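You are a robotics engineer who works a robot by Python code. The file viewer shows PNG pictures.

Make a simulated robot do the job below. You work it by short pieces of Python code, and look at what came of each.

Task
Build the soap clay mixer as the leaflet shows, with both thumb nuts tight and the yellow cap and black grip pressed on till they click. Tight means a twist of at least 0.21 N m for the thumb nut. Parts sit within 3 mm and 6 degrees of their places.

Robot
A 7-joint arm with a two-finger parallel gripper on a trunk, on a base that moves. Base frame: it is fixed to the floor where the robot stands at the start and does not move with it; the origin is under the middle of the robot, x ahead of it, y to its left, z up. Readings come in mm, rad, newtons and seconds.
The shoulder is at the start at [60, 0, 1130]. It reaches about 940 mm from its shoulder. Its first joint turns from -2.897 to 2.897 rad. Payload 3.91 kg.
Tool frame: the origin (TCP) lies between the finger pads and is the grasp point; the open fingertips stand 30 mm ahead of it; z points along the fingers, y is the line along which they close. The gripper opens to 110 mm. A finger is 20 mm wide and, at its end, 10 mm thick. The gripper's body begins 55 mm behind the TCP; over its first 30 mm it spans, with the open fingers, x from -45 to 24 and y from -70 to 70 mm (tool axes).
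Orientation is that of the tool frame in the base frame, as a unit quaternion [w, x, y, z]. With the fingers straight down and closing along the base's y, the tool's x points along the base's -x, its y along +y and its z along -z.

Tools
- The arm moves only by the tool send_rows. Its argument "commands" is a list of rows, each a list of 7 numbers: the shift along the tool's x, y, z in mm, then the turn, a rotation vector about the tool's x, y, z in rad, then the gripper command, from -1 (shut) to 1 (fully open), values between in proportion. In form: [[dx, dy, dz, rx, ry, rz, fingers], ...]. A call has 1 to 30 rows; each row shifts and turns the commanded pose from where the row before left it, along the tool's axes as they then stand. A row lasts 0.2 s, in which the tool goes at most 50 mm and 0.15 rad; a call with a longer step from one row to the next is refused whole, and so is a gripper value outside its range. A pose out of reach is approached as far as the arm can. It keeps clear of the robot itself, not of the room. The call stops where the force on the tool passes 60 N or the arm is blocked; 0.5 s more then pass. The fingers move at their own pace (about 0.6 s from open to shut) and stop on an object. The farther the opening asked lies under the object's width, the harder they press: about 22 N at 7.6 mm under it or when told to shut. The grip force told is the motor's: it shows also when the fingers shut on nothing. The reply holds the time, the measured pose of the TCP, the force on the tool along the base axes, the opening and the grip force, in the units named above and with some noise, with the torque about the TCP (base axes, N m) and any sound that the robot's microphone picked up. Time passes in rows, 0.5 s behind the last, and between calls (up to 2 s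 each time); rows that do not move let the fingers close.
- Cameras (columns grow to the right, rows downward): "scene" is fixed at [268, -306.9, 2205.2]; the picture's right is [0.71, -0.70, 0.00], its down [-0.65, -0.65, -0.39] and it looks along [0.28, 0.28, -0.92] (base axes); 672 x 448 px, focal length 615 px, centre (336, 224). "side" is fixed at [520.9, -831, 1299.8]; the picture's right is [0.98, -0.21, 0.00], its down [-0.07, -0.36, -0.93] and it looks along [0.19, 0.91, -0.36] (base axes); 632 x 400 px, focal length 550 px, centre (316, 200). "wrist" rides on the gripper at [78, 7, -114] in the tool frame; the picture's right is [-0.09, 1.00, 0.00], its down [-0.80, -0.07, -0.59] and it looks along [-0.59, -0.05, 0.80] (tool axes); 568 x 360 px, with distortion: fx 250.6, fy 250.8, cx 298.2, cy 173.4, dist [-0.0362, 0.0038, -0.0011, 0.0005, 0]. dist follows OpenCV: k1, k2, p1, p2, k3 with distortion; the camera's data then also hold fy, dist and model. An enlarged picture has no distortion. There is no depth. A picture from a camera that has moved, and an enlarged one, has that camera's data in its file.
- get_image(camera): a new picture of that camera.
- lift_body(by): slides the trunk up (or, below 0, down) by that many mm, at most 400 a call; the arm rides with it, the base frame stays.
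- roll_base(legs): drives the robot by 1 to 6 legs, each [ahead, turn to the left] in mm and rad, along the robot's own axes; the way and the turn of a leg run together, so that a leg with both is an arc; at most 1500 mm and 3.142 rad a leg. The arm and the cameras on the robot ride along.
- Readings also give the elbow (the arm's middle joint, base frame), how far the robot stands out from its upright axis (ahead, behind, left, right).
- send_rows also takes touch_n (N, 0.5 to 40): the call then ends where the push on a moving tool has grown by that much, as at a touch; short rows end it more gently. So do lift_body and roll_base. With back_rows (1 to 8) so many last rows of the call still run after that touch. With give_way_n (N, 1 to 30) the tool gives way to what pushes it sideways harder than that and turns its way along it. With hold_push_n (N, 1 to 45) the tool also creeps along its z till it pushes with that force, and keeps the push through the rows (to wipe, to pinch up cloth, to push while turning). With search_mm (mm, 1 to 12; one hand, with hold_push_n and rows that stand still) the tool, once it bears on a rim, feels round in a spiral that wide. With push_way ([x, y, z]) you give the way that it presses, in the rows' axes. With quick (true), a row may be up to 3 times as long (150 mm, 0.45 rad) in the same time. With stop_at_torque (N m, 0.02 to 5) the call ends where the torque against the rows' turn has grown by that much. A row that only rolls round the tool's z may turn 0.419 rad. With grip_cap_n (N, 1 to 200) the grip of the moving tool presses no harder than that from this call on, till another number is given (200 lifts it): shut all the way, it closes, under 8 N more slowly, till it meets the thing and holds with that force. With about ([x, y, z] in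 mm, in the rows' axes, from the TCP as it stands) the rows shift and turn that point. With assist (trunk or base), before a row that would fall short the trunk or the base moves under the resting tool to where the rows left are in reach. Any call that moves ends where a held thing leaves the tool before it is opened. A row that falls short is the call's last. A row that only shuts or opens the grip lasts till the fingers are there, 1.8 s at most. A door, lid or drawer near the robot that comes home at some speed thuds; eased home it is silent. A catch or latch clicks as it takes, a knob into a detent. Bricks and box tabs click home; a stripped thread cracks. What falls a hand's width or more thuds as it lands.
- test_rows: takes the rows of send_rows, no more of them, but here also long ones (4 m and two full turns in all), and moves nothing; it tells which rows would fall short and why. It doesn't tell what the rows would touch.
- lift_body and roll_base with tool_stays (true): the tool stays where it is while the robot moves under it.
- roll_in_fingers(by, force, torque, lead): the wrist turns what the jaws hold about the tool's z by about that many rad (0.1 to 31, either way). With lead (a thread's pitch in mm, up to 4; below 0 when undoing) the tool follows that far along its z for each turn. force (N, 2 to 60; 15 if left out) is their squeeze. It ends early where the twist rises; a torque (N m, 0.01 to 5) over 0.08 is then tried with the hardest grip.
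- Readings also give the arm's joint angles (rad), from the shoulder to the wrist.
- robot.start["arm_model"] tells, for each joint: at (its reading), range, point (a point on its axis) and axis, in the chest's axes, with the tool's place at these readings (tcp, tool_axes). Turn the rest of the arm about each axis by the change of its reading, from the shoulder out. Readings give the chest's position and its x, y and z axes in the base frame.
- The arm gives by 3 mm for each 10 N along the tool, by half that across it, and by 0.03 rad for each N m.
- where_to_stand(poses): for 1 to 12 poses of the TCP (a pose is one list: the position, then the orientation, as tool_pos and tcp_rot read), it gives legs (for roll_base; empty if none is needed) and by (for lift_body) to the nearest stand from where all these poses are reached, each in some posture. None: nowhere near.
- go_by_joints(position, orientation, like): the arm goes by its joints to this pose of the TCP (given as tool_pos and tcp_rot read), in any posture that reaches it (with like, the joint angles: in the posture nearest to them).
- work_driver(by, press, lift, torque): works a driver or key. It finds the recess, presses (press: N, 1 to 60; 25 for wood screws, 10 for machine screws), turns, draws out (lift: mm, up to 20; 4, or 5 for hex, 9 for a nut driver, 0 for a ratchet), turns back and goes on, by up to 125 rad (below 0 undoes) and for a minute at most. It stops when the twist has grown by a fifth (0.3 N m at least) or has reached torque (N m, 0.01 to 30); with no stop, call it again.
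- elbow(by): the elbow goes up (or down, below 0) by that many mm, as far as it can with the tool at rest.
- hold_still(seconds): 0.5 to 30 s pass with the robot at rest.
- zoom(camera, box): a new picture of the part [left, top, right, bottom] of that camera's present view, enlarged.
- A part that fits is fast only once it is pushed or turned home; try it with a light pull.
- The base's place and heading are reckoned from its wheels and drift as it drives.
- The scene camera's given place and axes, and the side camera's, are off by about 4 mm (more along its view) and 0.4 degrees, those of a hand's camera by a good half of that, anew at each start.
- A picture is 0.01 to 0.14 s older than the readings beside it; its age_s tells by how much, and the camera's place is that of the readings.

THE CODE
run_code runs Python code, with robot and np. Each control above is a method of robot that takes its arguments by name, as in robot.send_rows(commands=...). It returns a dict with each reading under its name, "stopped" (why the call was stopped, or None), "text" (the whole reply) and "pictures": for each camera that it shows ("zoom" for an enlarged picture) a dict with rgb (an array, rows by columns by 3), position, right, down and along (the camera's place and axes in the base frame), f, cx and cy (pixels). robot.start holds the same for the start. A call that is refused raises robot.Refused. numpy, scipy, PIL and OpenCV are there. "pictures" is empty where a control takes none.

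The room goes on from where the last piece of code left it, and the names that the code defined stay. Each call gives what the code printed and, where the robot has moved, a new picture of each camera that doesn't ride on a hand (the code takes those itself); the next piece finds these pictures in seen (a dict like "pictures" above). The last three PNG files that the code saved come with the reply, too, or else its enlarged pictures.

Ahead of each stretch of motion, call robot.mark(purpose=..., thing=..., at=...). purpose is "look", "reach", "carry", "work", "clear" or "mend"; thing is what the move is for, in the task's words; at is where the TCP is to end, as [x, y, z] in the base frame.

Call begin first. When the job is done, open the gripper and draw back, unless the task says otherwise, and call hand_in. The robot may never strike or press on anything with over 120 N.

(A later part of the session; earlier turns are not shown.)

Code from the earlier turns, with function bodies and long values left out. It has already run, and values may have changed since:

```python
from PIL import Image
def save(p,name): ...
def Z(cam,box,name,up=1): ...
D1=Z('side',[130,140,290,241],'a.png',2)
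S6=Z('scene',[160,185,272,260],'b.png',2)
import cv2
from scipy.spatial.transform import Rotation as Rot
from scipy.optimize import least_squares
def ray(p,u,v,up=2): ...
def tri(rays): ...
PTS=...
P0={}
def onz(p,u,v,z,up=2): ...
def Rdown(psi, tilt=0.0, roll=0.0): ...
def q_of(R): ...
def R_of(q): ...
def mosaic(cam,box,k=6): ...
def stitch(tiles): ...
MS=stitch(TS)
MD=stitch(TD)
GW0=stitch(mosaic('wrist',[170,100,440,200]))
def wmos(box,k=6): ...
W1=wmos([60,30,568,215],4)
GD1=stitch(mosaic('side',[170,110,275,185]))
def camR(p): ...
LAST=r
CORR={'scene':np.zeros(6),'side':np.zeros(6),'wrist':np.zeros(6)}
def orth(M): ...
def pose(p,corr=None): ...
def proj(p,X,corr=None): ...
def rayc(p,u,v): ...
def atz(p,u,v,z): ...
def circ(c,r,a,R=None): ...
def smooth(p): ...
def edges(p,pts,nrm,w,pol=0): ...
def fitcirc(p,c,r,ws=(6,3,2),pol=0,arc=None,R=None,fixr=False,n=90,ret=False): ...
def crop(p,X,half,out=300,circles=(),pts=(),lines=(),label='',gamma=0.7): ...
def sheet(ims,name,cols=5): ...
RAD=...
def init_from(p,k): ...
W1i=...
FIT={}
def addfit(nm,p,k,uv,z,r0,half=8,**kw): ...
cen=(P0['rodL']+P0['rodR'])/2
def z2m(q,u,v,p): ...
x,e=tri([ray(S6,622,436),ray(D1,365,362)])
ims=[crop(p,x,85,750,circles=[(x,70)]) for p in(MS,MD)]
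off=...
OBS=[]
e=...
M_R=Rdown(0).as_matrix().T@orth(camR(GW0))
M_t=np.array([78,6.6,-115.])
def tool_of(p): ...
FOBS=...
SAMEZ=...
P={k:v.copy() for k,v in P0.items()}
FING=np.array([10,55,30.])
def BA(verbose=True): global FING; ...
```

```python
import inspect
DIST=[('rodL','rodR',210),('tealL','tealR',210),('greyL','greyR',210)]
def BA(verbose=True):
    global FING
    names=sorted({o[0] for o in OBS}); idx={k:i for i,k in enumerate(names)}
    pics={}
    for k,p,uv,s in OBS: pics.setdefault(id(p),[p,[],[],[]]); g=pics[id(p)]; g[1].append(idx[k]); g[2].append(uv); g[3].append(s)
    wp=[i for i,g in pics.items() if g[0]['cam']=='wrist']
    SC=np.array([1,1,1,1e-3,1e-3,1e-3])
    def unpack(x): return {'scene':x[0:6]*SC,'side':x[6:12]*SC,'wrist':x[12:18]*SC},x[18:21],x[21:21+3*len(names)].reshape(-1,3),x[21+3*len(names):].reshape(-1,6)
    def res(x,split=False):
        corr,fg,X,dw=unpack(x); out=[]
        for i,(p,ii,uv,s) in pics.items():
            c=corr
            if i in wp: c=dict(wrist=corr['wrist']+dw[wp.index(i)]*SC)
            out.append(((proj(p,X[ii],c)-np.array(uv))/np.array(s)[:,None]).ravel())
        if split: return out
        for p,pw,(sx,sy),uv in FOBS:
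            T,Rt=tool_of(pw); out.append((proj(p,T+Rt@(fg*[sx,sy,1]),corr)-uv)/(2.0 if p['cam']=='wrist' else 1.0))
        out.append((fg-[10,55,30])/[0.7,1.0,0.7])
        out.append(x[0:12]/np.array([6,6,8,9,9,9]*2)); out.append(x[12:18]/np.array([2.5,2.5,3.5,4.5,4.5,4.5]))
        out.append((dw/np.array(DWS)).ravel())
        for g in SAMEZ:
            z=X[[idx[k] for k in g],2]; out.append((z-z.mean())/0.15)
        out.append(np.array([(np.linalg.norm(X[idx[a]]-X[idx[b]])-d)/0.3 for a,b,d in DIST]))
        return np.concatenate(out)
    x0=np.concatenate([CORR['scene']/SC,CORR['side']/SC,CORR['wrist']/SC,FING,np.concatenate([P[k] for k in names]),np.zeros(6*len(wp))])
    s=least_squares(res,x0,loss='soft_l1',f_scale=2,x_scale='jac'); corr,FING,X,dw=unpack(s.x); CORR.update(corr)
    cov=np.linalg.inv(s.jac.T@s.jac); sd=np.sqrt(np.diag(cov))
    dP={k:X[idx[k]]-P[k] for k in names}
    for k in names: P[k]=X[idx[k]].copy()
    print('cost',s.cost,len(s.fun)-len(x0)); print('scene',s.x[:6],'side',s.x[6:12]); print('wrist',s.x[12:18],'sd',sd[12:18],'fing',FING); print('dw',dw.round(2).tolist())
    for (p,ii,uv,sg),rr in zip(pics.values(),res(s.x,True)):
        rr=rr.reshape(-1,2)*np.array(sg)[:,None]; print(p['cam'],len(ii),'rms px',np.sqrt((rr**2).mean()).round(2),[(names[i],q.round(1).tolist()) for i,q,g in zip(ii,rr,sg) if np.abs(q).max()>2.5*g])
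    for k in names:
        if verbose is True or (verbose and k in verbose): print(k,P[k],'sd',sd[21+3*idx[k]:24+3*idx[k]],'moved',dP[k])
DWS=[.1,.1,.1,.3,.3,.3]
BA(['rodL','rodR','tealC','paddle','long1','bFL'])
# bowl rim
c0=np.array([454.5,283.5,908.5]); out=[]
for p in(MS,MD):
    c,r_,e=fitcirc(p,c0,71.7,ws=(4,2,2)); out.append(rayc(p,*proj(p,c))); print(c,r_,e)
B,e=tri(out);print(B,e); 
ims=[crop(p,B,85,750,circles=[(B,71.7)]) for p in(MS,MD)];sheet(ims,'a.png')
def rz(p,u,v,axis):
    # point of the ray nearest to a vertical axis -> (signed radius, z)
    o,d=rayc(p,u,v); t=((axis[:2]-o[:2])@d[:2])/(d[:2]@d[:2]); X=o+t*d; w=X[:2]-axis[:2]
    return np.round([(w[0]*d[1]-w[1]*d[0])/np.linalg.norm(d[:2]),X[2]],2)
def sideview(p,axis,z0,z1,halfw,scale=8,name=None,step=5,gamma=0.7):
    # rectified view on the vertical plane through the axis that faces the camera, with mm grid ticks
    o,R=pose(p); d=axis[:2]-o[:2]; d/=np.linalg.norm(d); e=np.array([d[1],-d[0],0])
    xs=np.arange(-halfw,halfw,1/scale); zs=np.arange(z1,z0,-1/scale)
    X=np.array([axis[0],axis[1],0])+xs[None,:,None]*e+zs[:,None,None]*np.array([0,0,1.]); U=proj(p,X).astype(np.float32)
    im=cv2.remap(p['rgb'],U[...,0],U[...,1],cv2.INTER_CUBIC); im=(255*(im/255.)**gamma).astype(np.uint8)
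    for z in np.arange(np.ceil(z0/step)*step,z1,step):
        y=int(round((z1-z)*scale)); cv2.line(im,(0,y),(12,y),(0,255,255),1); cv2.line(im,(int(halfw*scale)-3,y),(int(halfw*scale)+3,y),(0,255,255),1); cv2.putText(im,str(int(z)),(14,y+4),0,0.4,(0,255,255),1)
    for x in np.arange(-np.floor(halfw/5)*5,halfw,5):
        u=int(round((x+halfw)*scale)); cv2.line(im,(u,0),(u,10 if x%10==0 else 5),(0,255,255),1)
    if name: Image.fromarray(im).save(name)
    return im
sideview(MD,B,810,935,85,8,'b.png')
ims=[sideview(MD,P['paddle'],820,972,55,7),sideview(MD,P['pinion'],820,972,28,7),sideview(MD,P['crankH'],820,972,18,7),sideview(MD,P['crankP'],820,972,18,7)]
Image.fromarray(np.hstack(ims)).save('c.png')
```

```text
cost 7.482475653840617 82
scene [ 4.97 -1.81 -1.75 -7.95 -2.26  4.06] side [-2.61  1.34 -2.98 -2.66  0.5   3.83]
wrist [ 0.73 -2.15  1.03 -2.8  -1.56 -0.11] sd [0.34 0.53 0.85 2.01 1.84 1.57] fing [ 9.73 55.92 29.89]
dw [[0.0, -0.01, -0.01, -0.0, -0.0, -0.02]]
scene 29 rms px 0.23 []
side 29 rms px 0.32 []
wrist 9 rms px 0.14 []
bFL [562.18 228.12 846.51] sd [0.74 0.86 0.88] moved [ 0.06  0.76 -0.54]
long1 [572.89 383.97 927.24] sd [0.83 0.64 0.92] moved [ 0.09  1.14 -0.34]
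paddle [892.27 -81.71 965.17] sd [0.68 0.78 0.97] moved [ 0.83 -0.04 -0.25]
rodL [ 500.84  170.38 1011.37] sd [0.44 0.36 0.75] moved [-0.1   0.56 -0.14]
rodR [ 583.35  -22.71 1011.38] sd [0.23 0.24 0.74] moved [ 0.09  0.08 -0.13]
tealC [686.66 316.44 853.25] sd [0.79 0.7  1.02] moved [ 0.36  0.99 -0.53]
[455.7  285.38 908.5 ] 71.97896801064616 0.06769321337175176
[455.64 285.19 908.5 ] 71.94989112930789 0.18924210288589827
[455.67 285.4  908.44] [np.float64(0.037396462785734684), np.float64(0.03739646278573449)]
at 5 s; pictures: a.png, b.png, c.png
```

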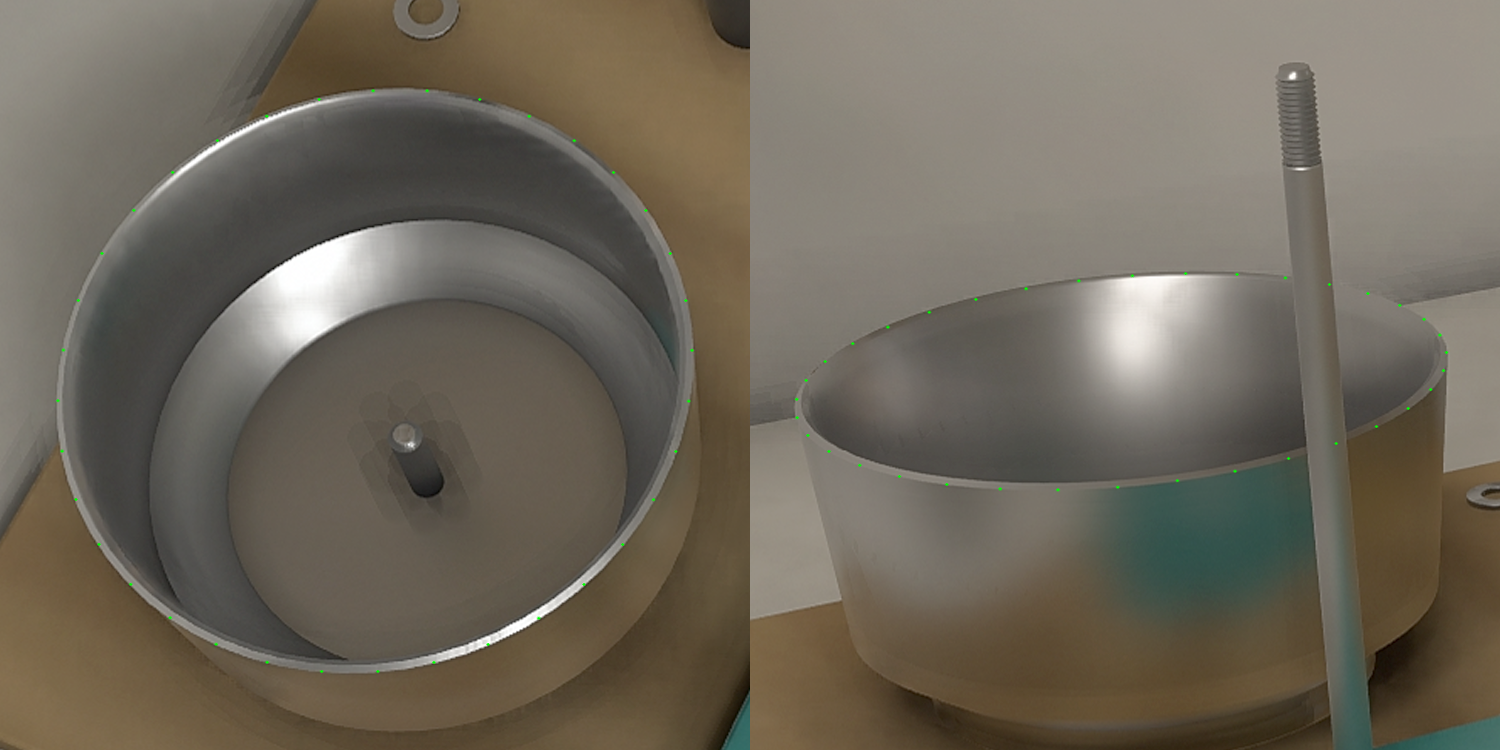

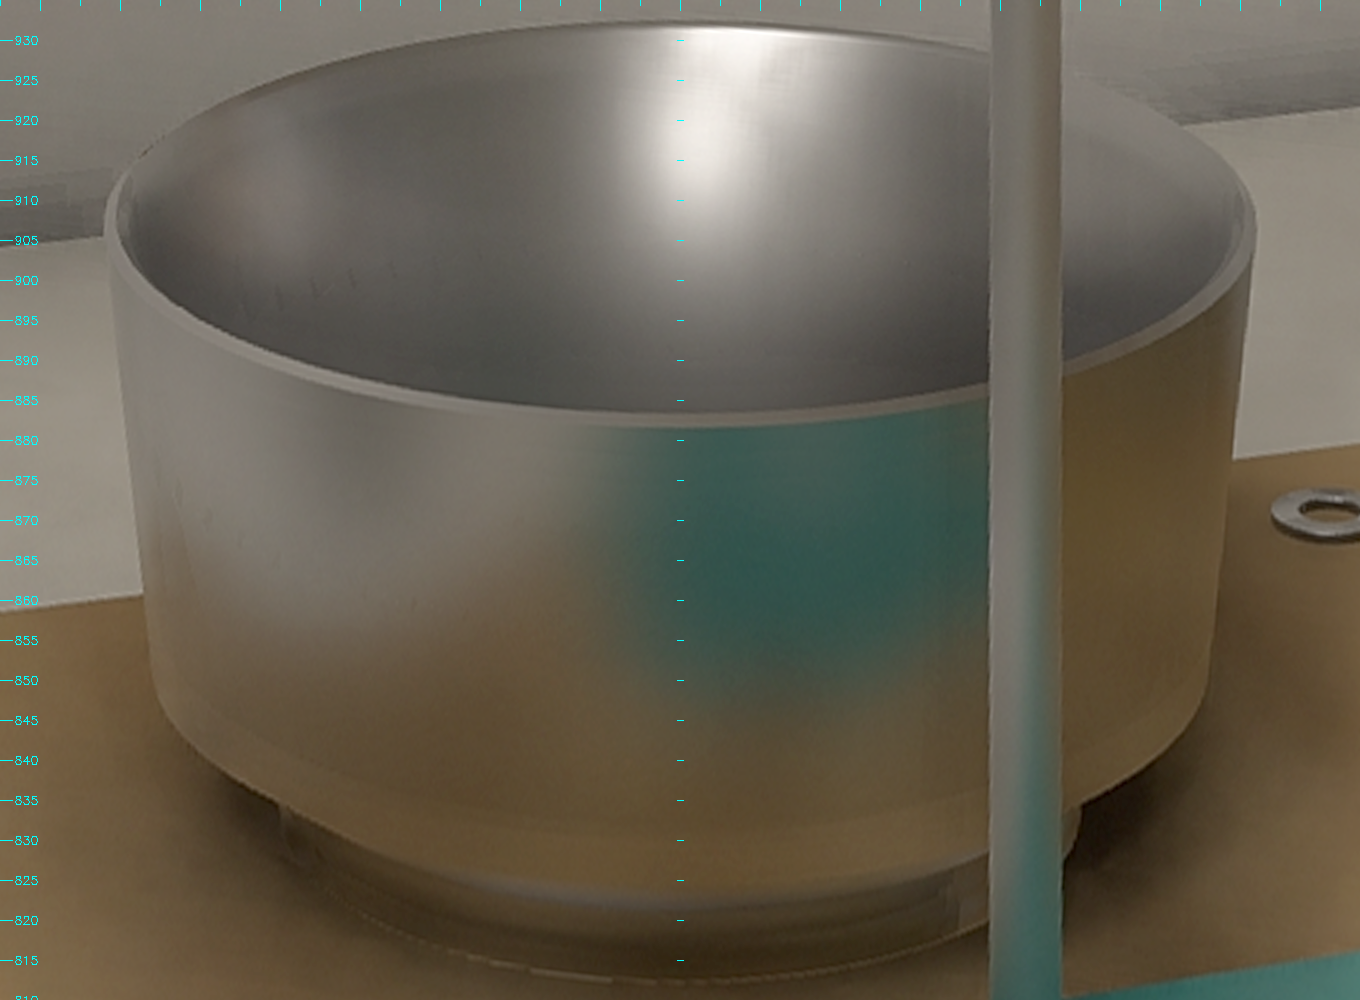

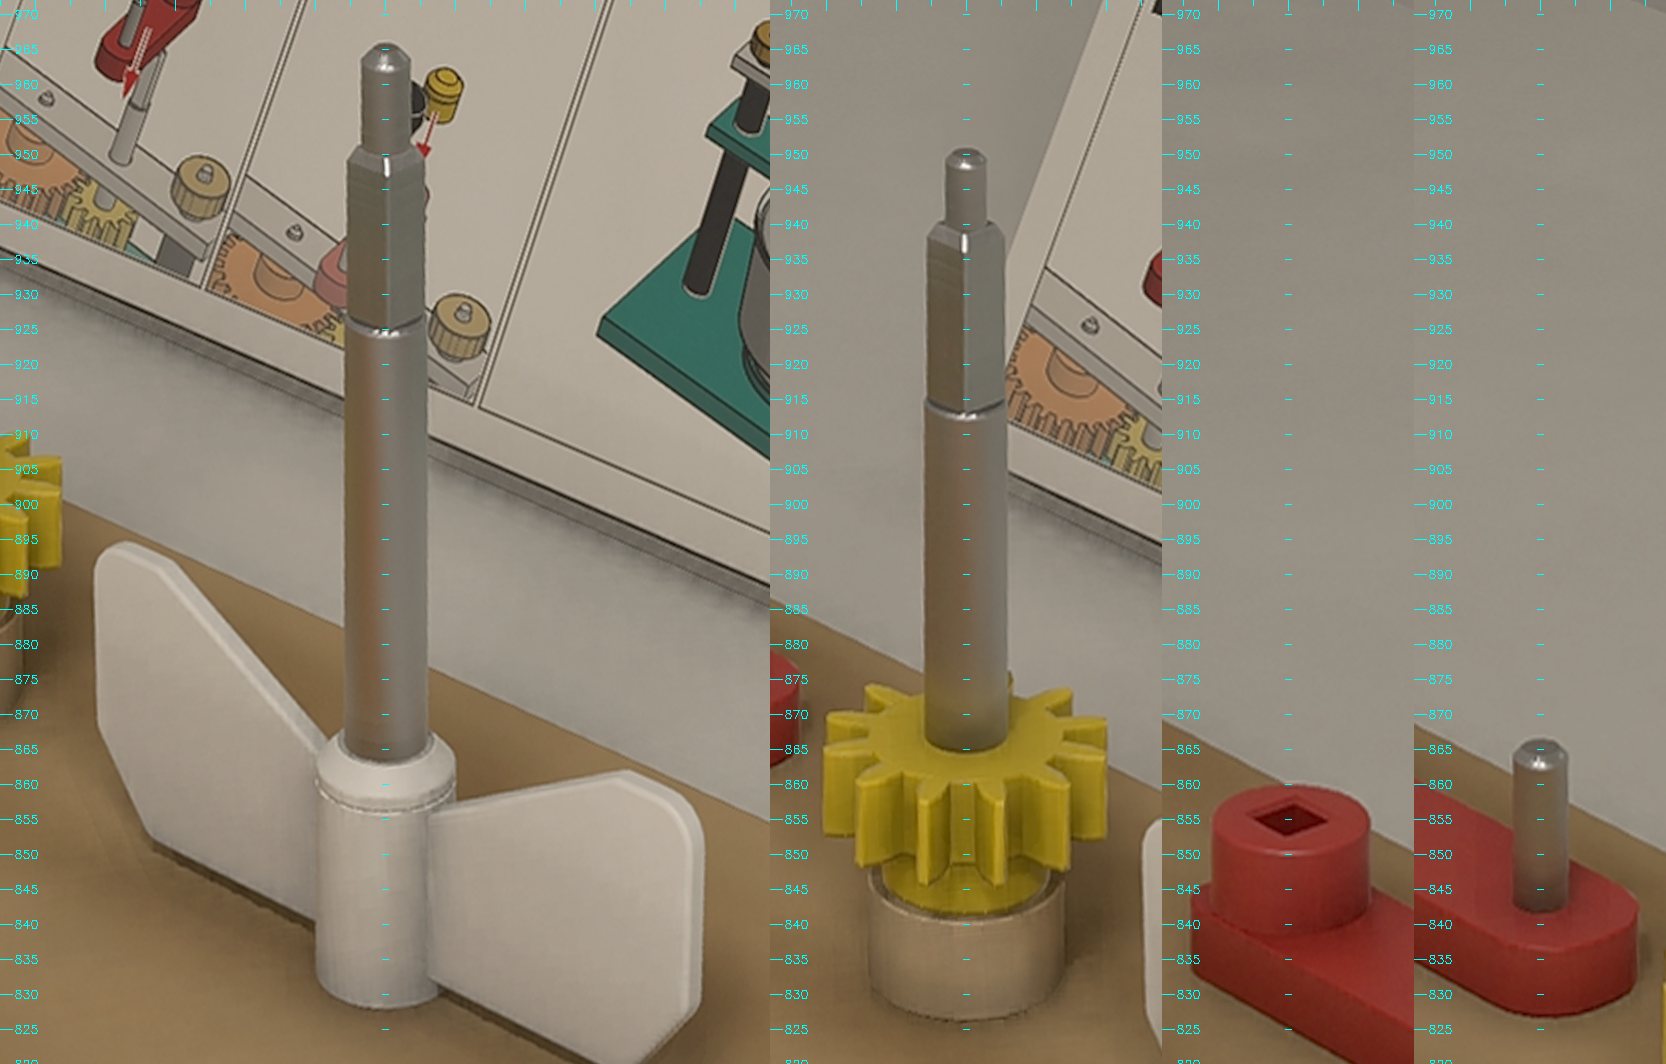

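```python
P['bowl']=B.copy()
for nm,uv in(('pintop',(657,500)),('pinbase',(682,556))): print(nm,rz(MS,*z2m(S6,*uv,MS),B))
for z0,r0 in((838,46),(855,64)):
    c,r_,e=fitcirc(MS,[B[0],B[1],z0],r0,ws=(10,5,3,2),arc=[(-60,150)]); print(c,r_,e,rz(MS,*proj(MS,c),B))
def tri2(a,b):
    return tri([rayc(MS,*z2m(*a,MS)),rayc(MD,*z2m(*b,MD))])[0]
for k in('cap','grip','redpeg'): P[k]=tri2(*PTS[k]); print(k,P[k])
ims=[sideview(MD,P[k],822,878,w,8,step=2) for k,w in(('bush',17),('grip',17),('cap',14),('nut1',19),('redpeg',15),('washB',14))]
Image.fromarray(np.hstack(ims)).save('a.png')
ims=[sideview(MD,P[k],812,878,w,7,step=2) for k,w in(('gear',44),('lid',80))]
Image.fromarray(np.hstack(ims)).save('b.png')
ims=[sideview(MD,P['rodR'],838,1018,12,6,step=5),sideview(MD,P['long2'],838-15,1018-15,14,6,step=5),sideview(MD,P['short2'],823,1003,14,6,step=5),sideview(MD,P['tealR'],823,1003,40,6,step=5),sideview(MD,P['greyR'],823,1003,35,6,step=5)]
Image.fromarray(np.hstack(ims)).save('c.png')
```

```text
pintop [  0.22 872.93]
pinbase [ -0.18 844.  ]
[456.71 288.27 838.  ] 47.08802344982164 0.35298514089097244 [  0.15 844.67]
[455.66 285.37 855.  ] 62.98283214059136 0.041876693514815926 [  0.   854.92]
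cap [762.56 114.72 848.66]
grip [680.3  166.44 871.53]
redpeg [722.35  23.97 847.98]
at 5 s; pictures: a.png, b.png, c.png
```

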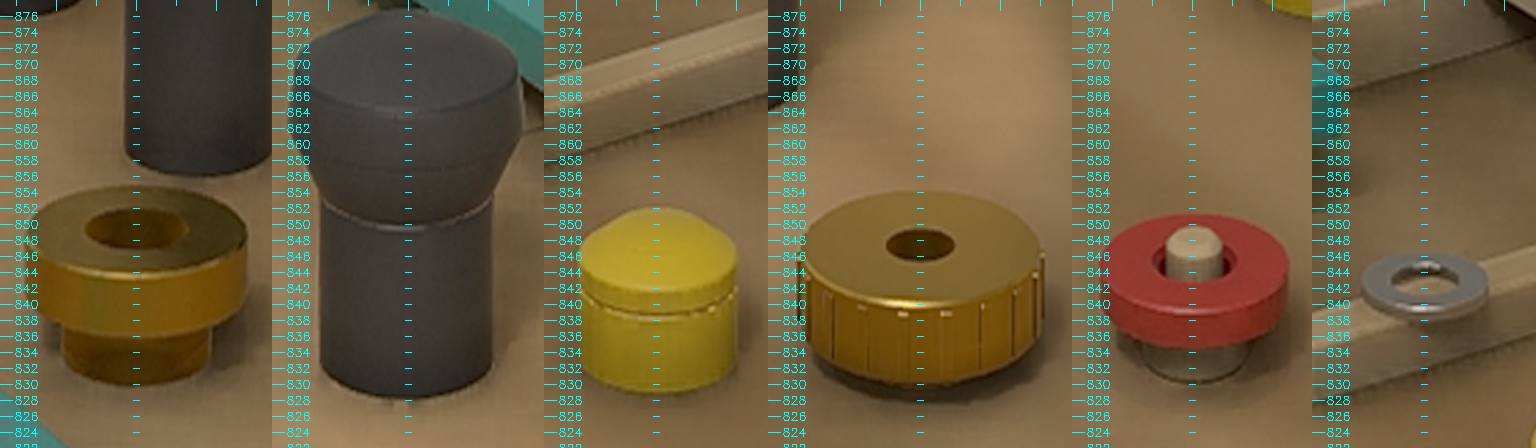

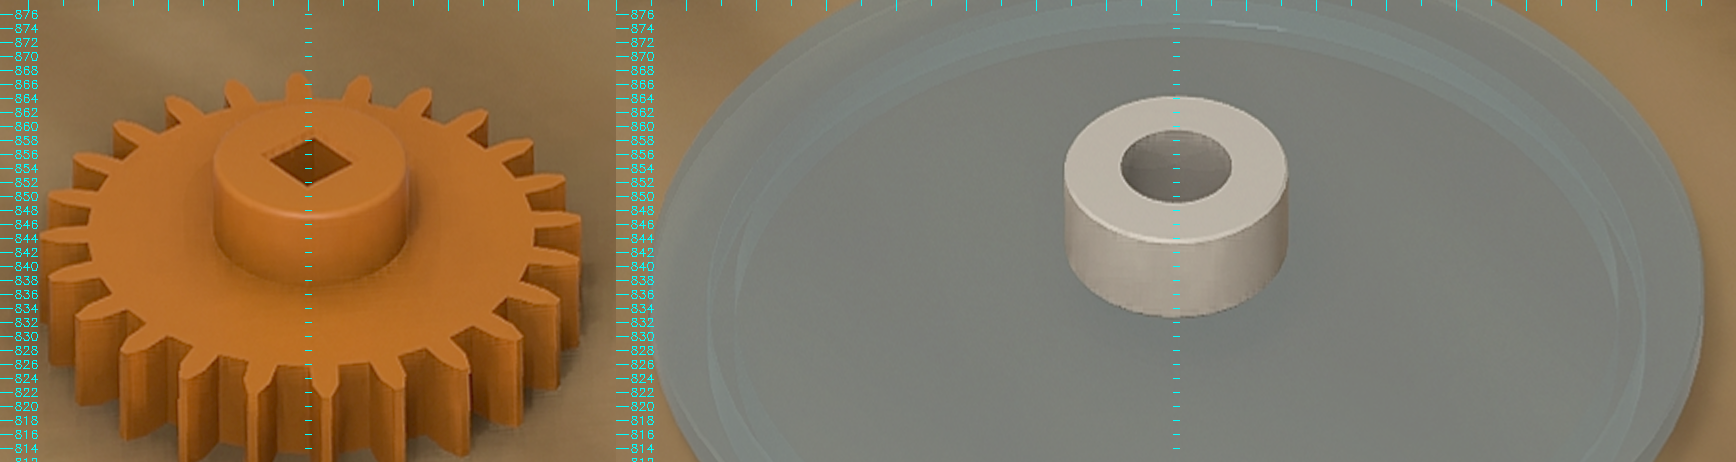

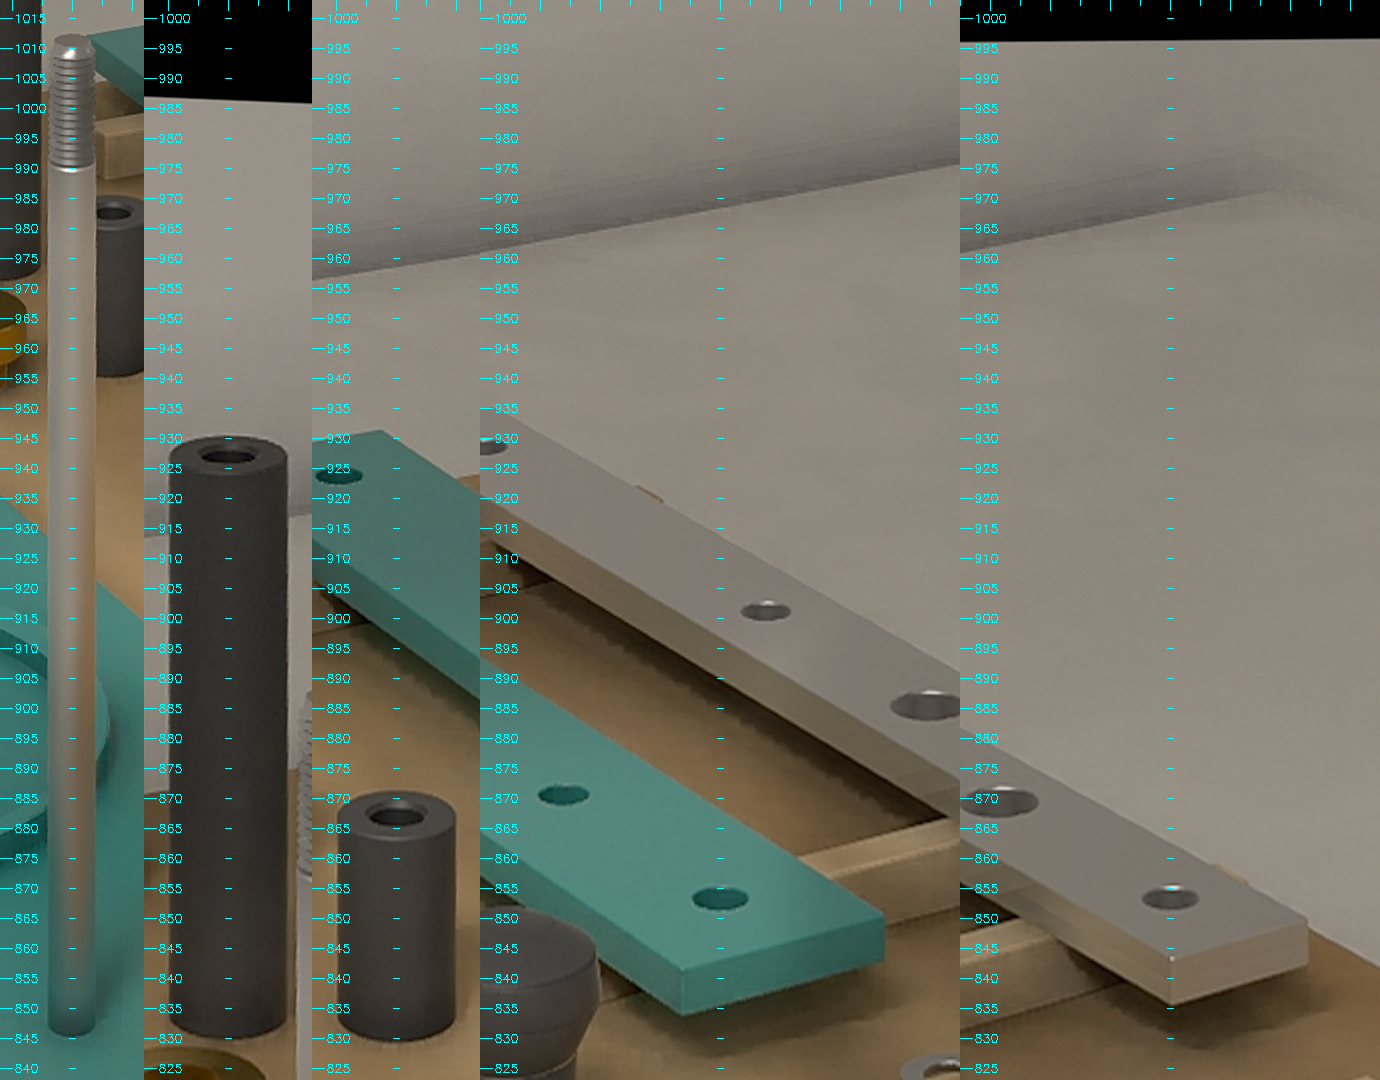

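```python
Z0=833.3
RY=Rot.from_quat([0,1,0,0])
def eul(R):
    e=(Rot.from_matrix(R)*RY.inv()).as_euler('ZYX',degrees=True); return np.array([e[0],-e[1],-e[2]])
def Rm(psi,tilt=0,roll=0): return Rdown(psi,tilt,roll).as_matrix()
class S: pass
LOG=[]
def meas():
    p=robot.get_image(camera='wrist')['pictures']['wrist']; S.pic=p; S.T,S.R=tool_of(p); return S.T,S.R
meas(); S.cT=S.T.copy(); S.cR=S.R.copy(); S.w=110.
print(S.T,eul(S.R))
def path(start,wps,v=230,acc=450,blend=60,wmax=0.135):
    W=np.array([start]+[list(w) for w in wps],float)
    met=lambda D:np.maximum(np.linalg.norm(D[...,:3],axis=-1),np.radians(np.linalg.norm(D[...,3:6],axis=-1))/wmax*v*0.2)
    L=np.maximum(met(np.diff(W,axis=0)),1e-3); pts=[W[0]]; cur=W[0]
    lin=lambda a,b:list(a+(b-a)*np.linspace(0,1,40)[1:,None])
    bl=np.broadcast_to(blend,max(len(W)-2,1))
    for i in range(1,len(W)-1):
        fa=min(bl[i-1]/L[i-1],0.5 if i>1 else 0.8); fb=min(bl[i-1]/L[i],0.5 if i<len(W)-2 else 0.8)
        a=W[i]+(W[i-1]-W[i])*fa; b=W[i]+(W[i+1]-W[i])*fb; pts+=lin(cur,a); t=np.linspace(0,1,40)[1:,None]
        pts+=list((1-t)**2*a+2*t*(1-t)*W[i]+t**2*b); cur=b
    pts+=lin(cur,W[-1]); pts=np.array(pts); s=np.concatenate([[0],np.cumsum(met(np.diff(pts,axis=0))+1e-9)]); Lt=s[-1]
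    vp=min(v,np.sqrt(acc*Lt)); ta=vp/acc; Tt=Lt/vp+ta; n=max(1,int(np.ceil(Tt/0.2-1e-6))); t=np.arange(1,n+1)/n*Tt
    st=np.where(t<ta,.5*acc*t**2,np.where(t>Tt-ta,Lt-.5*acc*(Tt-t)**2,.5*acc*ta**2+vp*(t-ta)))
    return np.stack([np.interp(st,s,pts[:,k]) for k in range(7)],-1)
def mkrows(wps,comp=True,**kw):
    T0,R0_=(S.T,S.R) if comp else (S.cT,S.cR); dT=S.cT-T0; dR=S.cR@R0_.T
    e=eul(R0_); e[0]+=360*np.round((wps[0][3]-e[0])/360)
    Q=path(list(T0)+list(e)+[S.w],wps,**kw); rows=[]; T,R=S.cT,S.cR
    for q in Q:
        Tn=q[:3]+dT; Rn=dR@Rm(*q[3:6]); rows.append([float(x) for x in list(R.T@(Tn-T))+list(Rot.from_matrix(R.T@Rn).as_rotvec())+[np.clip(q[6]/55-1,-1,1)]]); T,R=Tn,Rn
    return rows,Q
def after(r,rows=None,quiet=False):
    global LAST
    LAST=r; meas()
    if rows is not None:
        for w in rows: S.cT=S.cT+S.cR@np.array(w[:3]); S.cR=S.cR@Rot.from_rotvec(w[3:6]).as_matrix()
        S.w=(rows[-1][6]+1)*55
    if r['stopped'] or rows is None: S.cT=S.T.copy(); S.cR=S.R.copy()
    LOG.append((r['tool_pos'],r['tcp_rot'],S.T.copy(),S.R.copy(),r['joint angles'],r['chest position']))
    ex=[l for l in r['text'].split('\n') if l.split(':')[0] not in('t','tool_pos','tcp_rot','ft_force','moment','grip_width','grip_force','joint angles','elbow','trunk travel left (down, up)','robot x, y, heading','stands out','chest position','chest axes')]
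    if not quiet: print(f"t{r['t']} at",S.T,eul(S.R),'| off',S.T-S.cT,np.degrees(Rot.from_matrix(S.R@S.cR.T).as_rotvec()),'| F',r['ft_force'],'M',r['moment'],'w',r['grip_width'],r['grip_force'],'|',r['stopped'],ex)
    return r
def send(rows,**kw):
    for i in range(0,len(rows),30):
        r=after(robot.send_rows(commands=rows[i:i+30],**kw),rows[i:i+30])
        if r['stopped']: break
    return r
def go(wps,comp=True,v=230,acc=450,blend=60,hold=0,**kw):
    rows,Q=mkrows(wps,comp,v=v,acc=acc,blend=blend); rows+=[[0,0,0,0,0,0,rows[-1][6]]]*hold
    return send(rows,**kw)
def test(wps,**kw):
    rows,Q=mkrows(wps,**kw); print(len(rows),'rows:',robot.test_rows(commands=rows[:30])['text']); return Q
def testposes(ps):
    rows=[];T,R=S.cT,S.cR
    for q in ps:
        Tn=np.array(q[:3],float);Rn=Rm(*q[3:6]); rows.append([float(x) for x in list(R.T@(Tn-T))+list(Rot.from_matrix(R.T@Rn).as_rotvec())+[0]]);T,R=Tn,Rn
    print(robot.test_rows(commands=rows)['text'])
def grip(w,**kw): return send([[0,0,0,0,0,0,w/55-1]],**kw)
TH=21.4; U=np.array([np.cos(np.radians(TH)),np.sin(np.radians(TH)),0]); UZ=np.array([0,0,1.])
Gb=P['bowl']+U*69.6-10*UZ; zt=Rm(TH+90,0,-6)[:,2]; print(Gb,zt)
Q=test([[545,200,1078,TH+70,0,-4,50],list(Gb-zt*150)+[TH+90,0,-6,32],list(Gb-zt*70)+[TH+90,0,-6,30]]); print(Q.round(0))
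for tl in(0,8,15): testposes([[892,-82,1050,TH,tl,0],[892,-82,960,TH,tl,0]])
testposes([[863,20,1050,TH,0,0],[863,20,940,TH,0,0]]);testposes([[757,343,950,TH+90,0,0],[757,343,872,TH+90,0,0]]);testposes([[833,152,950,TH+90,0,0],[833,152,865,TH+90,0,0]])
testposes([[542,74,1100,TH,12,0],[542,74,990,TH,12,0]]);testposes([[542,74,1100,TH,0,0],[542,74,885,TH,0,0]])
```

```text
[ 546.88  -51.84 1078.89] [19.91  0.   -0.16]
[520.47 310.8  898.44] [-0.1  -0.04 -0.99]
16 rows: every row is in reach
[[ 547.  -47. 1079.   21.    0.   -0.  109.]
 [ 547.  -31. 1079.   26.    0.   -0.  105.]
 [ 547.   -6. 1079.   33.    0.   -1.   99.]
 [ 546.   21. 1079.   41.    0.   -1.   93.]
 [ 546.   48. 1079.   48.    0.   -2.   86.]
 [ 546.   75. 1078.   56.    0.   -2.   80.]
 [ 546.  101. 1078.   63.    0.   -2.   73.]
 [ 546.  128. 1078.   71.    0.   -3.   67.]
 [ 545.  155. 1078.   79.    0.   -3.   61.]
 [ 545.  183. 1077.   86.    0.   -4.   54.]
 [ 543.  218. 1072.   94.    0.   -4.   48.]
 [ 540.  259. 1063.  101.    0.   -5.   41.]
 [ 536.  298. 1041.  108.    0.   -6.   35.]
 [ 531.  314. 1003.  111.    0.   -6.   31.]
 [ 528.  314.  977.  111.    0.   -6.   30.]
 [ 527.  313.  968.  111.    0.   -6.   30.]]
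every row is in reach
every row is in reach
every row is in reach
every row is in reach
every row is in reach
every row is in reach
every row is in reach
every row is in reach
at 5 s; pictures: scene, side
```

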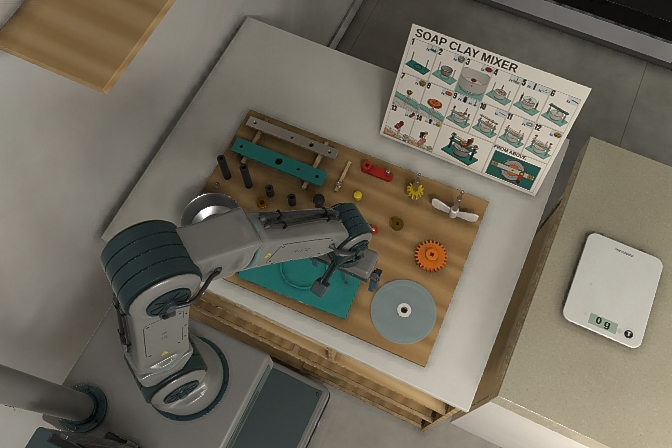

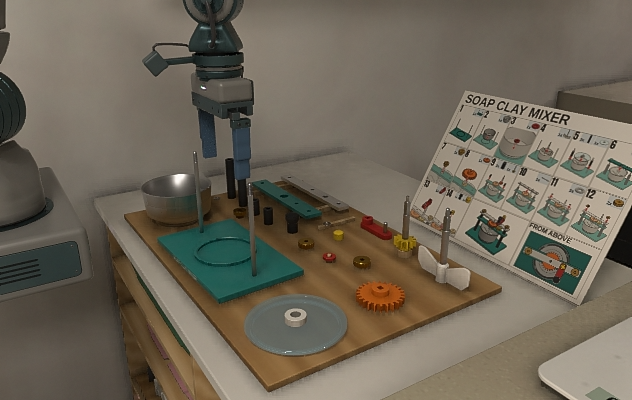

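```python
robot.mark(purpose='reach',thing='bowl',at=[float(x) for x in Gb])
r=go([[545,200,1078,TH+70,0,-4,50],list(Gb-zt*150)+[TH+90,0,-6,32],list(Gb-zt*70)+[TH+90,0,-6,30]])
print(r['text'])
W2=wmos([40,0,568,215],4); Image.fromarray(W2['rgb']).save('a.png'); print(W2['position'],S.pic['position'])
```

```text
t8.8 at [526.11 310.9  966.8 ] [111.18  -0.26  -6.22] | off [-1.17 -2.56 -1.25] [-0.32  0.11 -0.22] | F [0.6, -0.4, 0.8] M [0.02, -0.01, 0.05] w 31.2 0.1 | None ["joints allow a turn about the tool's z of: [5.236, -2.618]"]
t: 8.8
tool_pos: [527.4, 311.7, 966.6]
tcp_rot: [0.046, 0.824, -0.564, -0.027]
ft_force: [0.6, -0.4, 0.8]
moment: [0.02, -0.01, 0.05]
grip_width: 31.2
grip_force: 0.1
joint angles: [-0.031, 0.567, 0.377, 2.005, -0.258, 0.723, -1.025]
elbow: [408.2, 133.6, 1434.7]
joints allow a turn about the tool's z of: [5.236, -2.618]
trunk travel left (down, up): [-575.0, 35.0]
robot x, y, heading: [139.4, 14.1, 0.346]
stands out: [550.0, 256.0, 258.0, 258.0]
chest position: [138.3, 13.4, 1130.7]
chest axes: [[0.9403, 0.3405, -0.0001], [-0.3405, 0.9403, -0.0001], [0.0, 0.0001, 1.0]]
[ 559.6  240.8 1082.2] [ 559.6  240.8 1082.2]
at 9 s; pictures: scene, side
```

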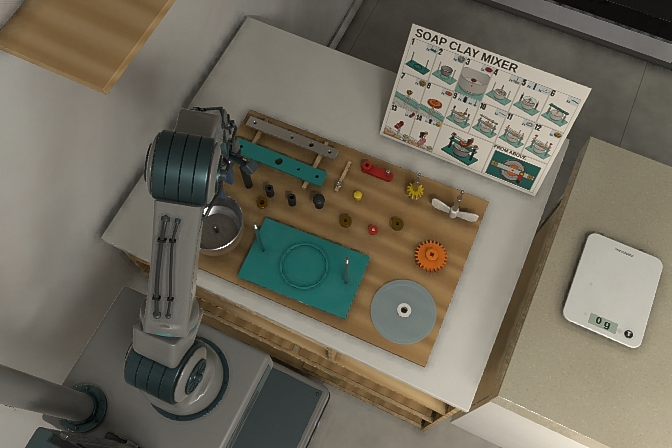

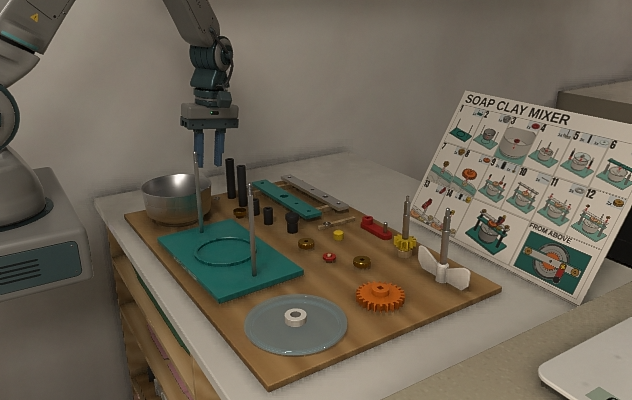

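```python
def show(im,name,maxw=1600):
    im=Image.fromarray(im)
    if im.width>maxw: im=im.resize((maxw,int(im.height*maxw/im.width)),Image.LANCZOS)
    im.save(name)
print(W2['rgb'].shape); show(W2['rgb'],'a.png')
RAD.update(long1=10,long2=10,short1=10,short2=10,tealL=4.6,tealR=4.6,tealC=9.9,tealP=4.3,greyL=4.6,greyR=4.6,greyC=4.5,greyP=6.9,nut1=4.2,nut2=4.2,lid=7.85,rodL=3,rodR=3,bowl=71.95)
def look(p,keys,name='b.png',ws=(10,5,2.5,2),half=13):
    ims=[];out={}
    for k in keys:
        u=proj(p,P[k]); H,W=p['rgb'].shape[:2]
        if k!='bowl' and not(10<u[0]<W-10 and 10<u[1]<H-10): continue
        c,r_,e=fitcirc(p,P[k],RAD[k],ws=ws[:2],fixr=True); c,r_,e=fitcirc(p,c,r_,ws=ws[2:]); out[k]=proj(p,c)
        print(k,'d',(c-P[k])[:2],'r %.2f e %.2f'%(r_,e)); ims.append(crop(p,c,max(half,RAD[k]*1.2),260,circles=[(c,r_)],pts=[P[k]],label=k))
    sheet(ims,name,6); return out
o2=look(W2,['long1','long2','short1','short2','bush','washA','tealL','tealC','tealP','tealR','greyL','greyC','greyP','greyR','rodL','bowl'])
```

```text
(827, 2035, 3)
long1 d [ 0.42 -2.45] r 9.97 e 0.13
long2 d [-1.72 -2.11] r 9.92 e 0.01
short1 d [-1.56 -1.88] r 9.94 e 0.04
bush d [-1.57 -2.01] r 6.38 e 0.02
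washA d [0.35 1.82] r 7.82 e 0.44
tealL d [-1.58 -2.12] r 4.66 e 0.20
tealC d [-1.69 -2.07] r 9.93 e 0.16
greyL d [-1.63 -2.05] r 4.67 e 0.22
bowl d [-1.06 -1.54] r 71.68 e 0.32
at 9 s; pictures: a.png, b.png
```

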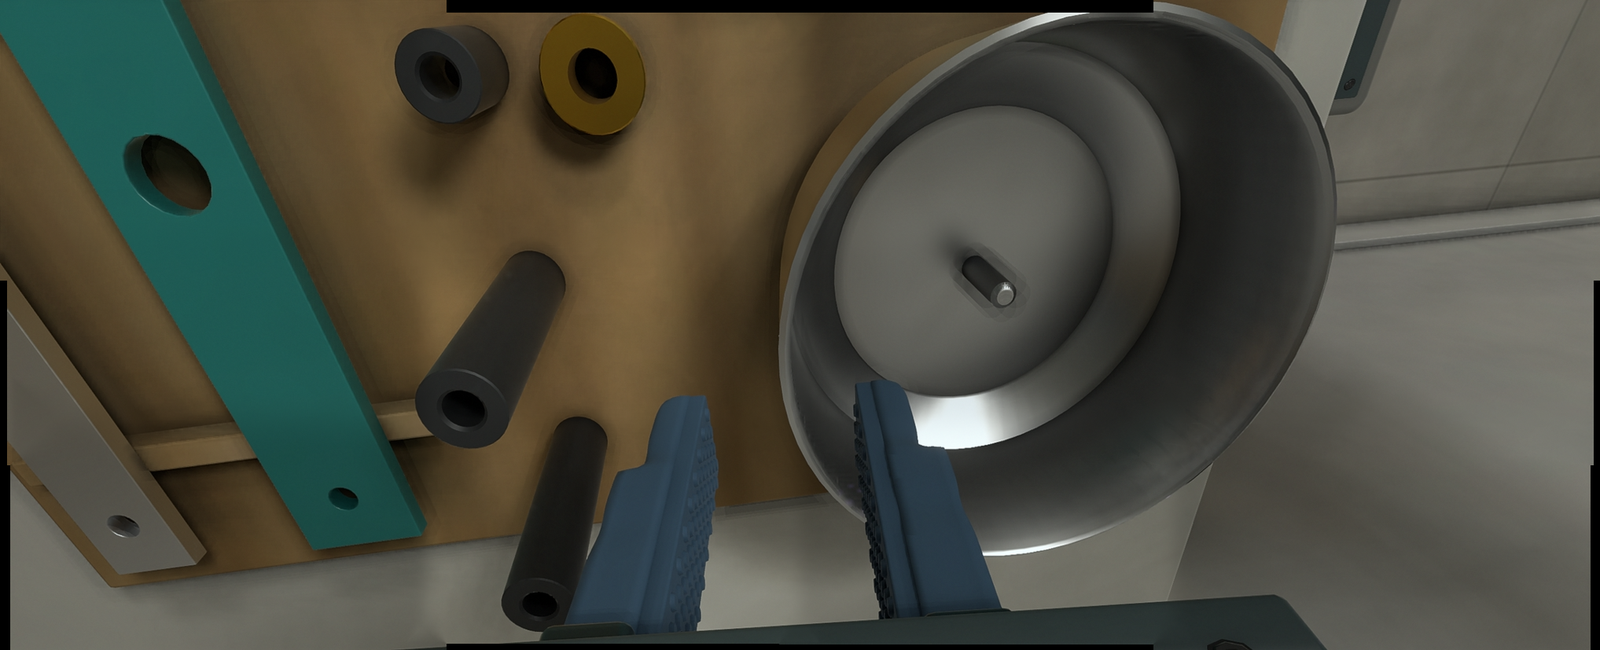

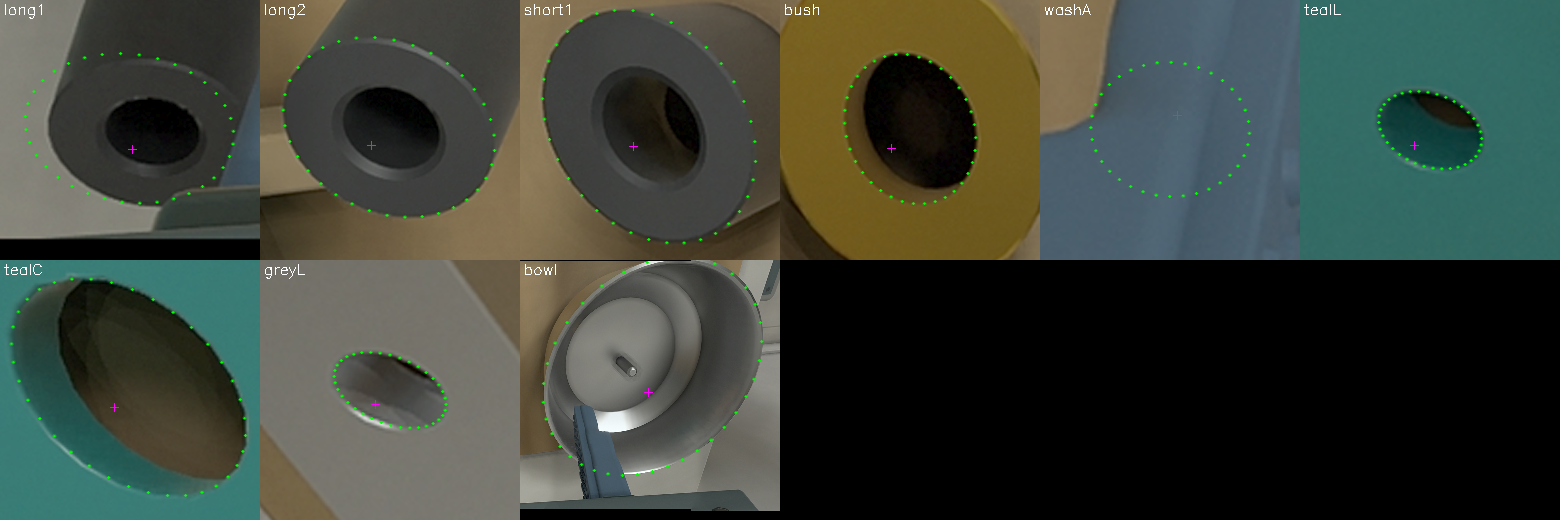

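```python
for k in('long2','short1','bush','tealL','tealC','greyL'): OBS.append((k,W2,o2[k],0.7))
for p in (MS,MD):
    c,r_,e=fitcirc(p,P['bowl'],71.95,ws=(3,2)); OBS.append(('bowl',p,proj(p,c),0.5))
def dmos(cam,X,half):
    p0=MS if cam=='scene' else MD; X=np.atleast_2d(X); o,R=pose(p0); f0,cx,cy={'scene':(615,336,224),'side':(550,316,200)}[cam]
    Y=(X-o)@R; u=cx+f0*Y[:,0]/Y[:,2]; v=cy+f0*Y[:,1]/Y[:,2]; h=half*f0/Y[:,2].min()
    p=stitch(mosaic(cam,[u.min()-h,v.min()-h,u.max()+h,v.max()+h])); p['cam']=cam; return p
GD2=dmos('side',S.T,40)
def fingers(T,R,w,fg=None):
    fg=FING if fg is None else fg; h=fg[1]-55+w/2
    return [[T+R@[fg[0],s*h,-30],T+R@[fg[0],s*h,fg[2]],T+R@[-fg[0],s*h,fg[2]],T+R@[-fg[0],s*h,-30]] for s in(-1,1)]
L=fingers(S.T,S.R,31.2)
sheet([crop(GD2,S.T+S.R[:,2]*15,35,700,lines=L),crop(W2,S.T+S.R[:,2]*20,35,700,lines=L)],'a.png')
AM=robot.start['arm_model']
def FK(q,chest,axes):
    T=np.array(AM['tcp']);R=np.array(AM['tool_axes']).T
    for i in range(6,-1,-1):
        Ri=Rot.from_rotvec(np.array(AM['axis'][i])*(q[i]-AM['at'][i])).as_matrix(); pt=np.array(AM['point'][i]); T=pt+Ri@(T-pt);R=Ri@R
    A=np.array(axes).T; return np.array(chest)+A@T,A@R
T,R=FK(LAST['joint angles'],LAST['chest position'],LAST['chest axes']);print('FK',T,eul(orth(R)),'cmd',S.cT,'cam',S.T,eul(S.R),'read',LAST['tool_pos'],eul(R_of(LAST['tcp_rot']).as_matrix()))
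def pnp(p,obs):
    def res(x): return np.concatenate([proj(p,P[k],{'wrist':CORR['wrist']+x*[1,1,1,1e-3,1e-3,1e-3]})-uv for k,uv in obs.items()])
    s=least_squares(res,np.zeros(6)); R=pose(p)[1]; print('true cam - reported (world):',R@s.x[:3],'rot mrad',R@s.x[3:],'rms',np.sqrt((s.fun**2).mean())); return s.x
pnp(W2,{k:o2[k] for k in('long2','short1','bush','tealL','tealC','greyL')})
```

```text
FK [528.29 312.24 966.77] [111.19  -0.38  -6.1 ] cmd [527.28 313.47 968.05] cam [526.11 310.9  966.8 ] [111.18  -0.26  -6.22] read [527.4, 311.7, 966.6] [111.24  -0.42  -6.1 ]
true cam - reported (world): [1.87 1.87 0.41] rot mrad [0.15 1.55 0.09] rms 0.2137293795846074
at 9 s; pictures: a.png
```

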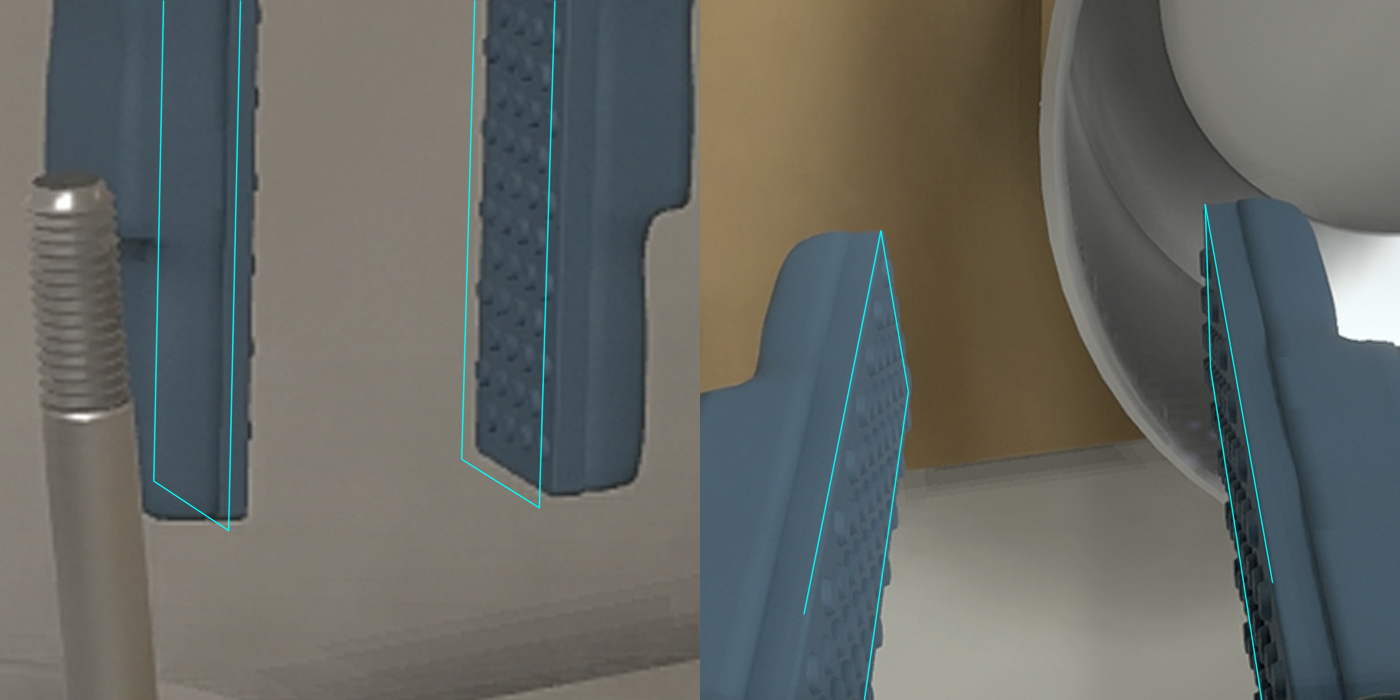

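```python
def fk_of(r):
    T,R=FK(r['joint angles'],r['chest position'],r['chest axes']); return T,orth(R)
def rebase(p,T,R):
    p.setdefault('rep',(np.array(p['position']),orth(camR(p)))); Rc=R@M_R
    p['position']=T+R@M_t; p['right'],p['down'],p['along']=Rc.T; p['_R']=Rc; return p
rebase(GW0,*FK(AM['at'],[0,0,1130],np.eye(3)))
T1,R1=FK([0.559,0.131,-0.031,2.218,0.005,0.791,-0.593],[138.3,13.3,1130.7],[[0.9403,0.3404,0],[-0.3404,0.9403,0],[0,0,1]]); rebase(W1,T1,orth(R1))
rebase(W2,*fk_of(LAST))
def meas():
    p=robot.get_image(camera='wrist')['pictures']['wrist']; S.pic=p; S.camT,S.camR=tool_of(p); S.T,S.R=fk_of(LAST); return S.T,S.R
def wmos(box,k=6):
    p=stitch(mosaic('wrist',box,k));p['cam']='wrist';return rebase(p,*fk_of(LAST))
meas()
DWS=[.4,.4,.4,1,1,1]
BA(['rodL','rodR','tealC','paddle','long1','bFL','bowl'])
L=fingers(S.T,S.R,31.2)
sheet([crop(GD2,S.T+S.R[:,2]*15,35,700,lines=L),crop(W2,S.T+S.R[:,2]*20,35,700,lines=L)],'a.png')
print(S.T,eul(S.R),S.cT,eul(S.cR))
```

```text
cost 7.572380635013632 95
scene [ 4.82 -2.07 -2.35 -8.11 -1.29  2.55] side [-0.58  1.71 -4.06 -2.8  -0.35  2.69]
wrist [ 0.23 -2.16  1.04 -2.74  1.1   1.12] sd [0.24 0.47 0.81 1.42 1.27 1.24] fing [ 9.73 55.92 29.91]
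dw [[0.12, -0.12, -0.07, 0.11, 0.09, 0.19], [0.05, -0.06, -0.02, -0.11, 0.1, -0.14]]
scene 30 rms px 0.24 []
side 30 rms px 0.34 []
wrist 9 rms px 0.11 []
wrist 6 rms px 0.1 []
bFL [563.   227.3  845.93] sd [0.53 0.8  0.85] moved [ 0.82 -0.81 -0.58]
bowl [456.29 284.55 907.79] sd [0.41 0.52 0.81] moved [ 0.63 -0.85 -0.64]
long1 [573.47 383.29 926.68] sd [0.5  0.57 0.85] moved [ 0.57 -0.67 -0.57]
paddle [893.71 -82.18 964.94] sd [0.62 0.76 0.88] moved [ 1.44 -0.47 -0.23]
rodL [ 501.56  169.64 1010.87] sd [0.29 0.45 0.74] moved [ 0.71 -0.75 -0.5 ]
rodR [ 584.38  -23.4  1010.9 ] sd [0.25 0.43 0.74] moved [ 1.02 -0.68 -0.48]
tealC [687.44 315.73 852.79] sd [0.47 0.59 0.89] moved [ 0.77 -0.71 -0.46]
[528.29 312.24 966.77] [111.19  -0.38  -6.1 ] [527.28 313.47 968.05] [111.4   0.   -6. ]
at 9 s; pictures: a.png
```

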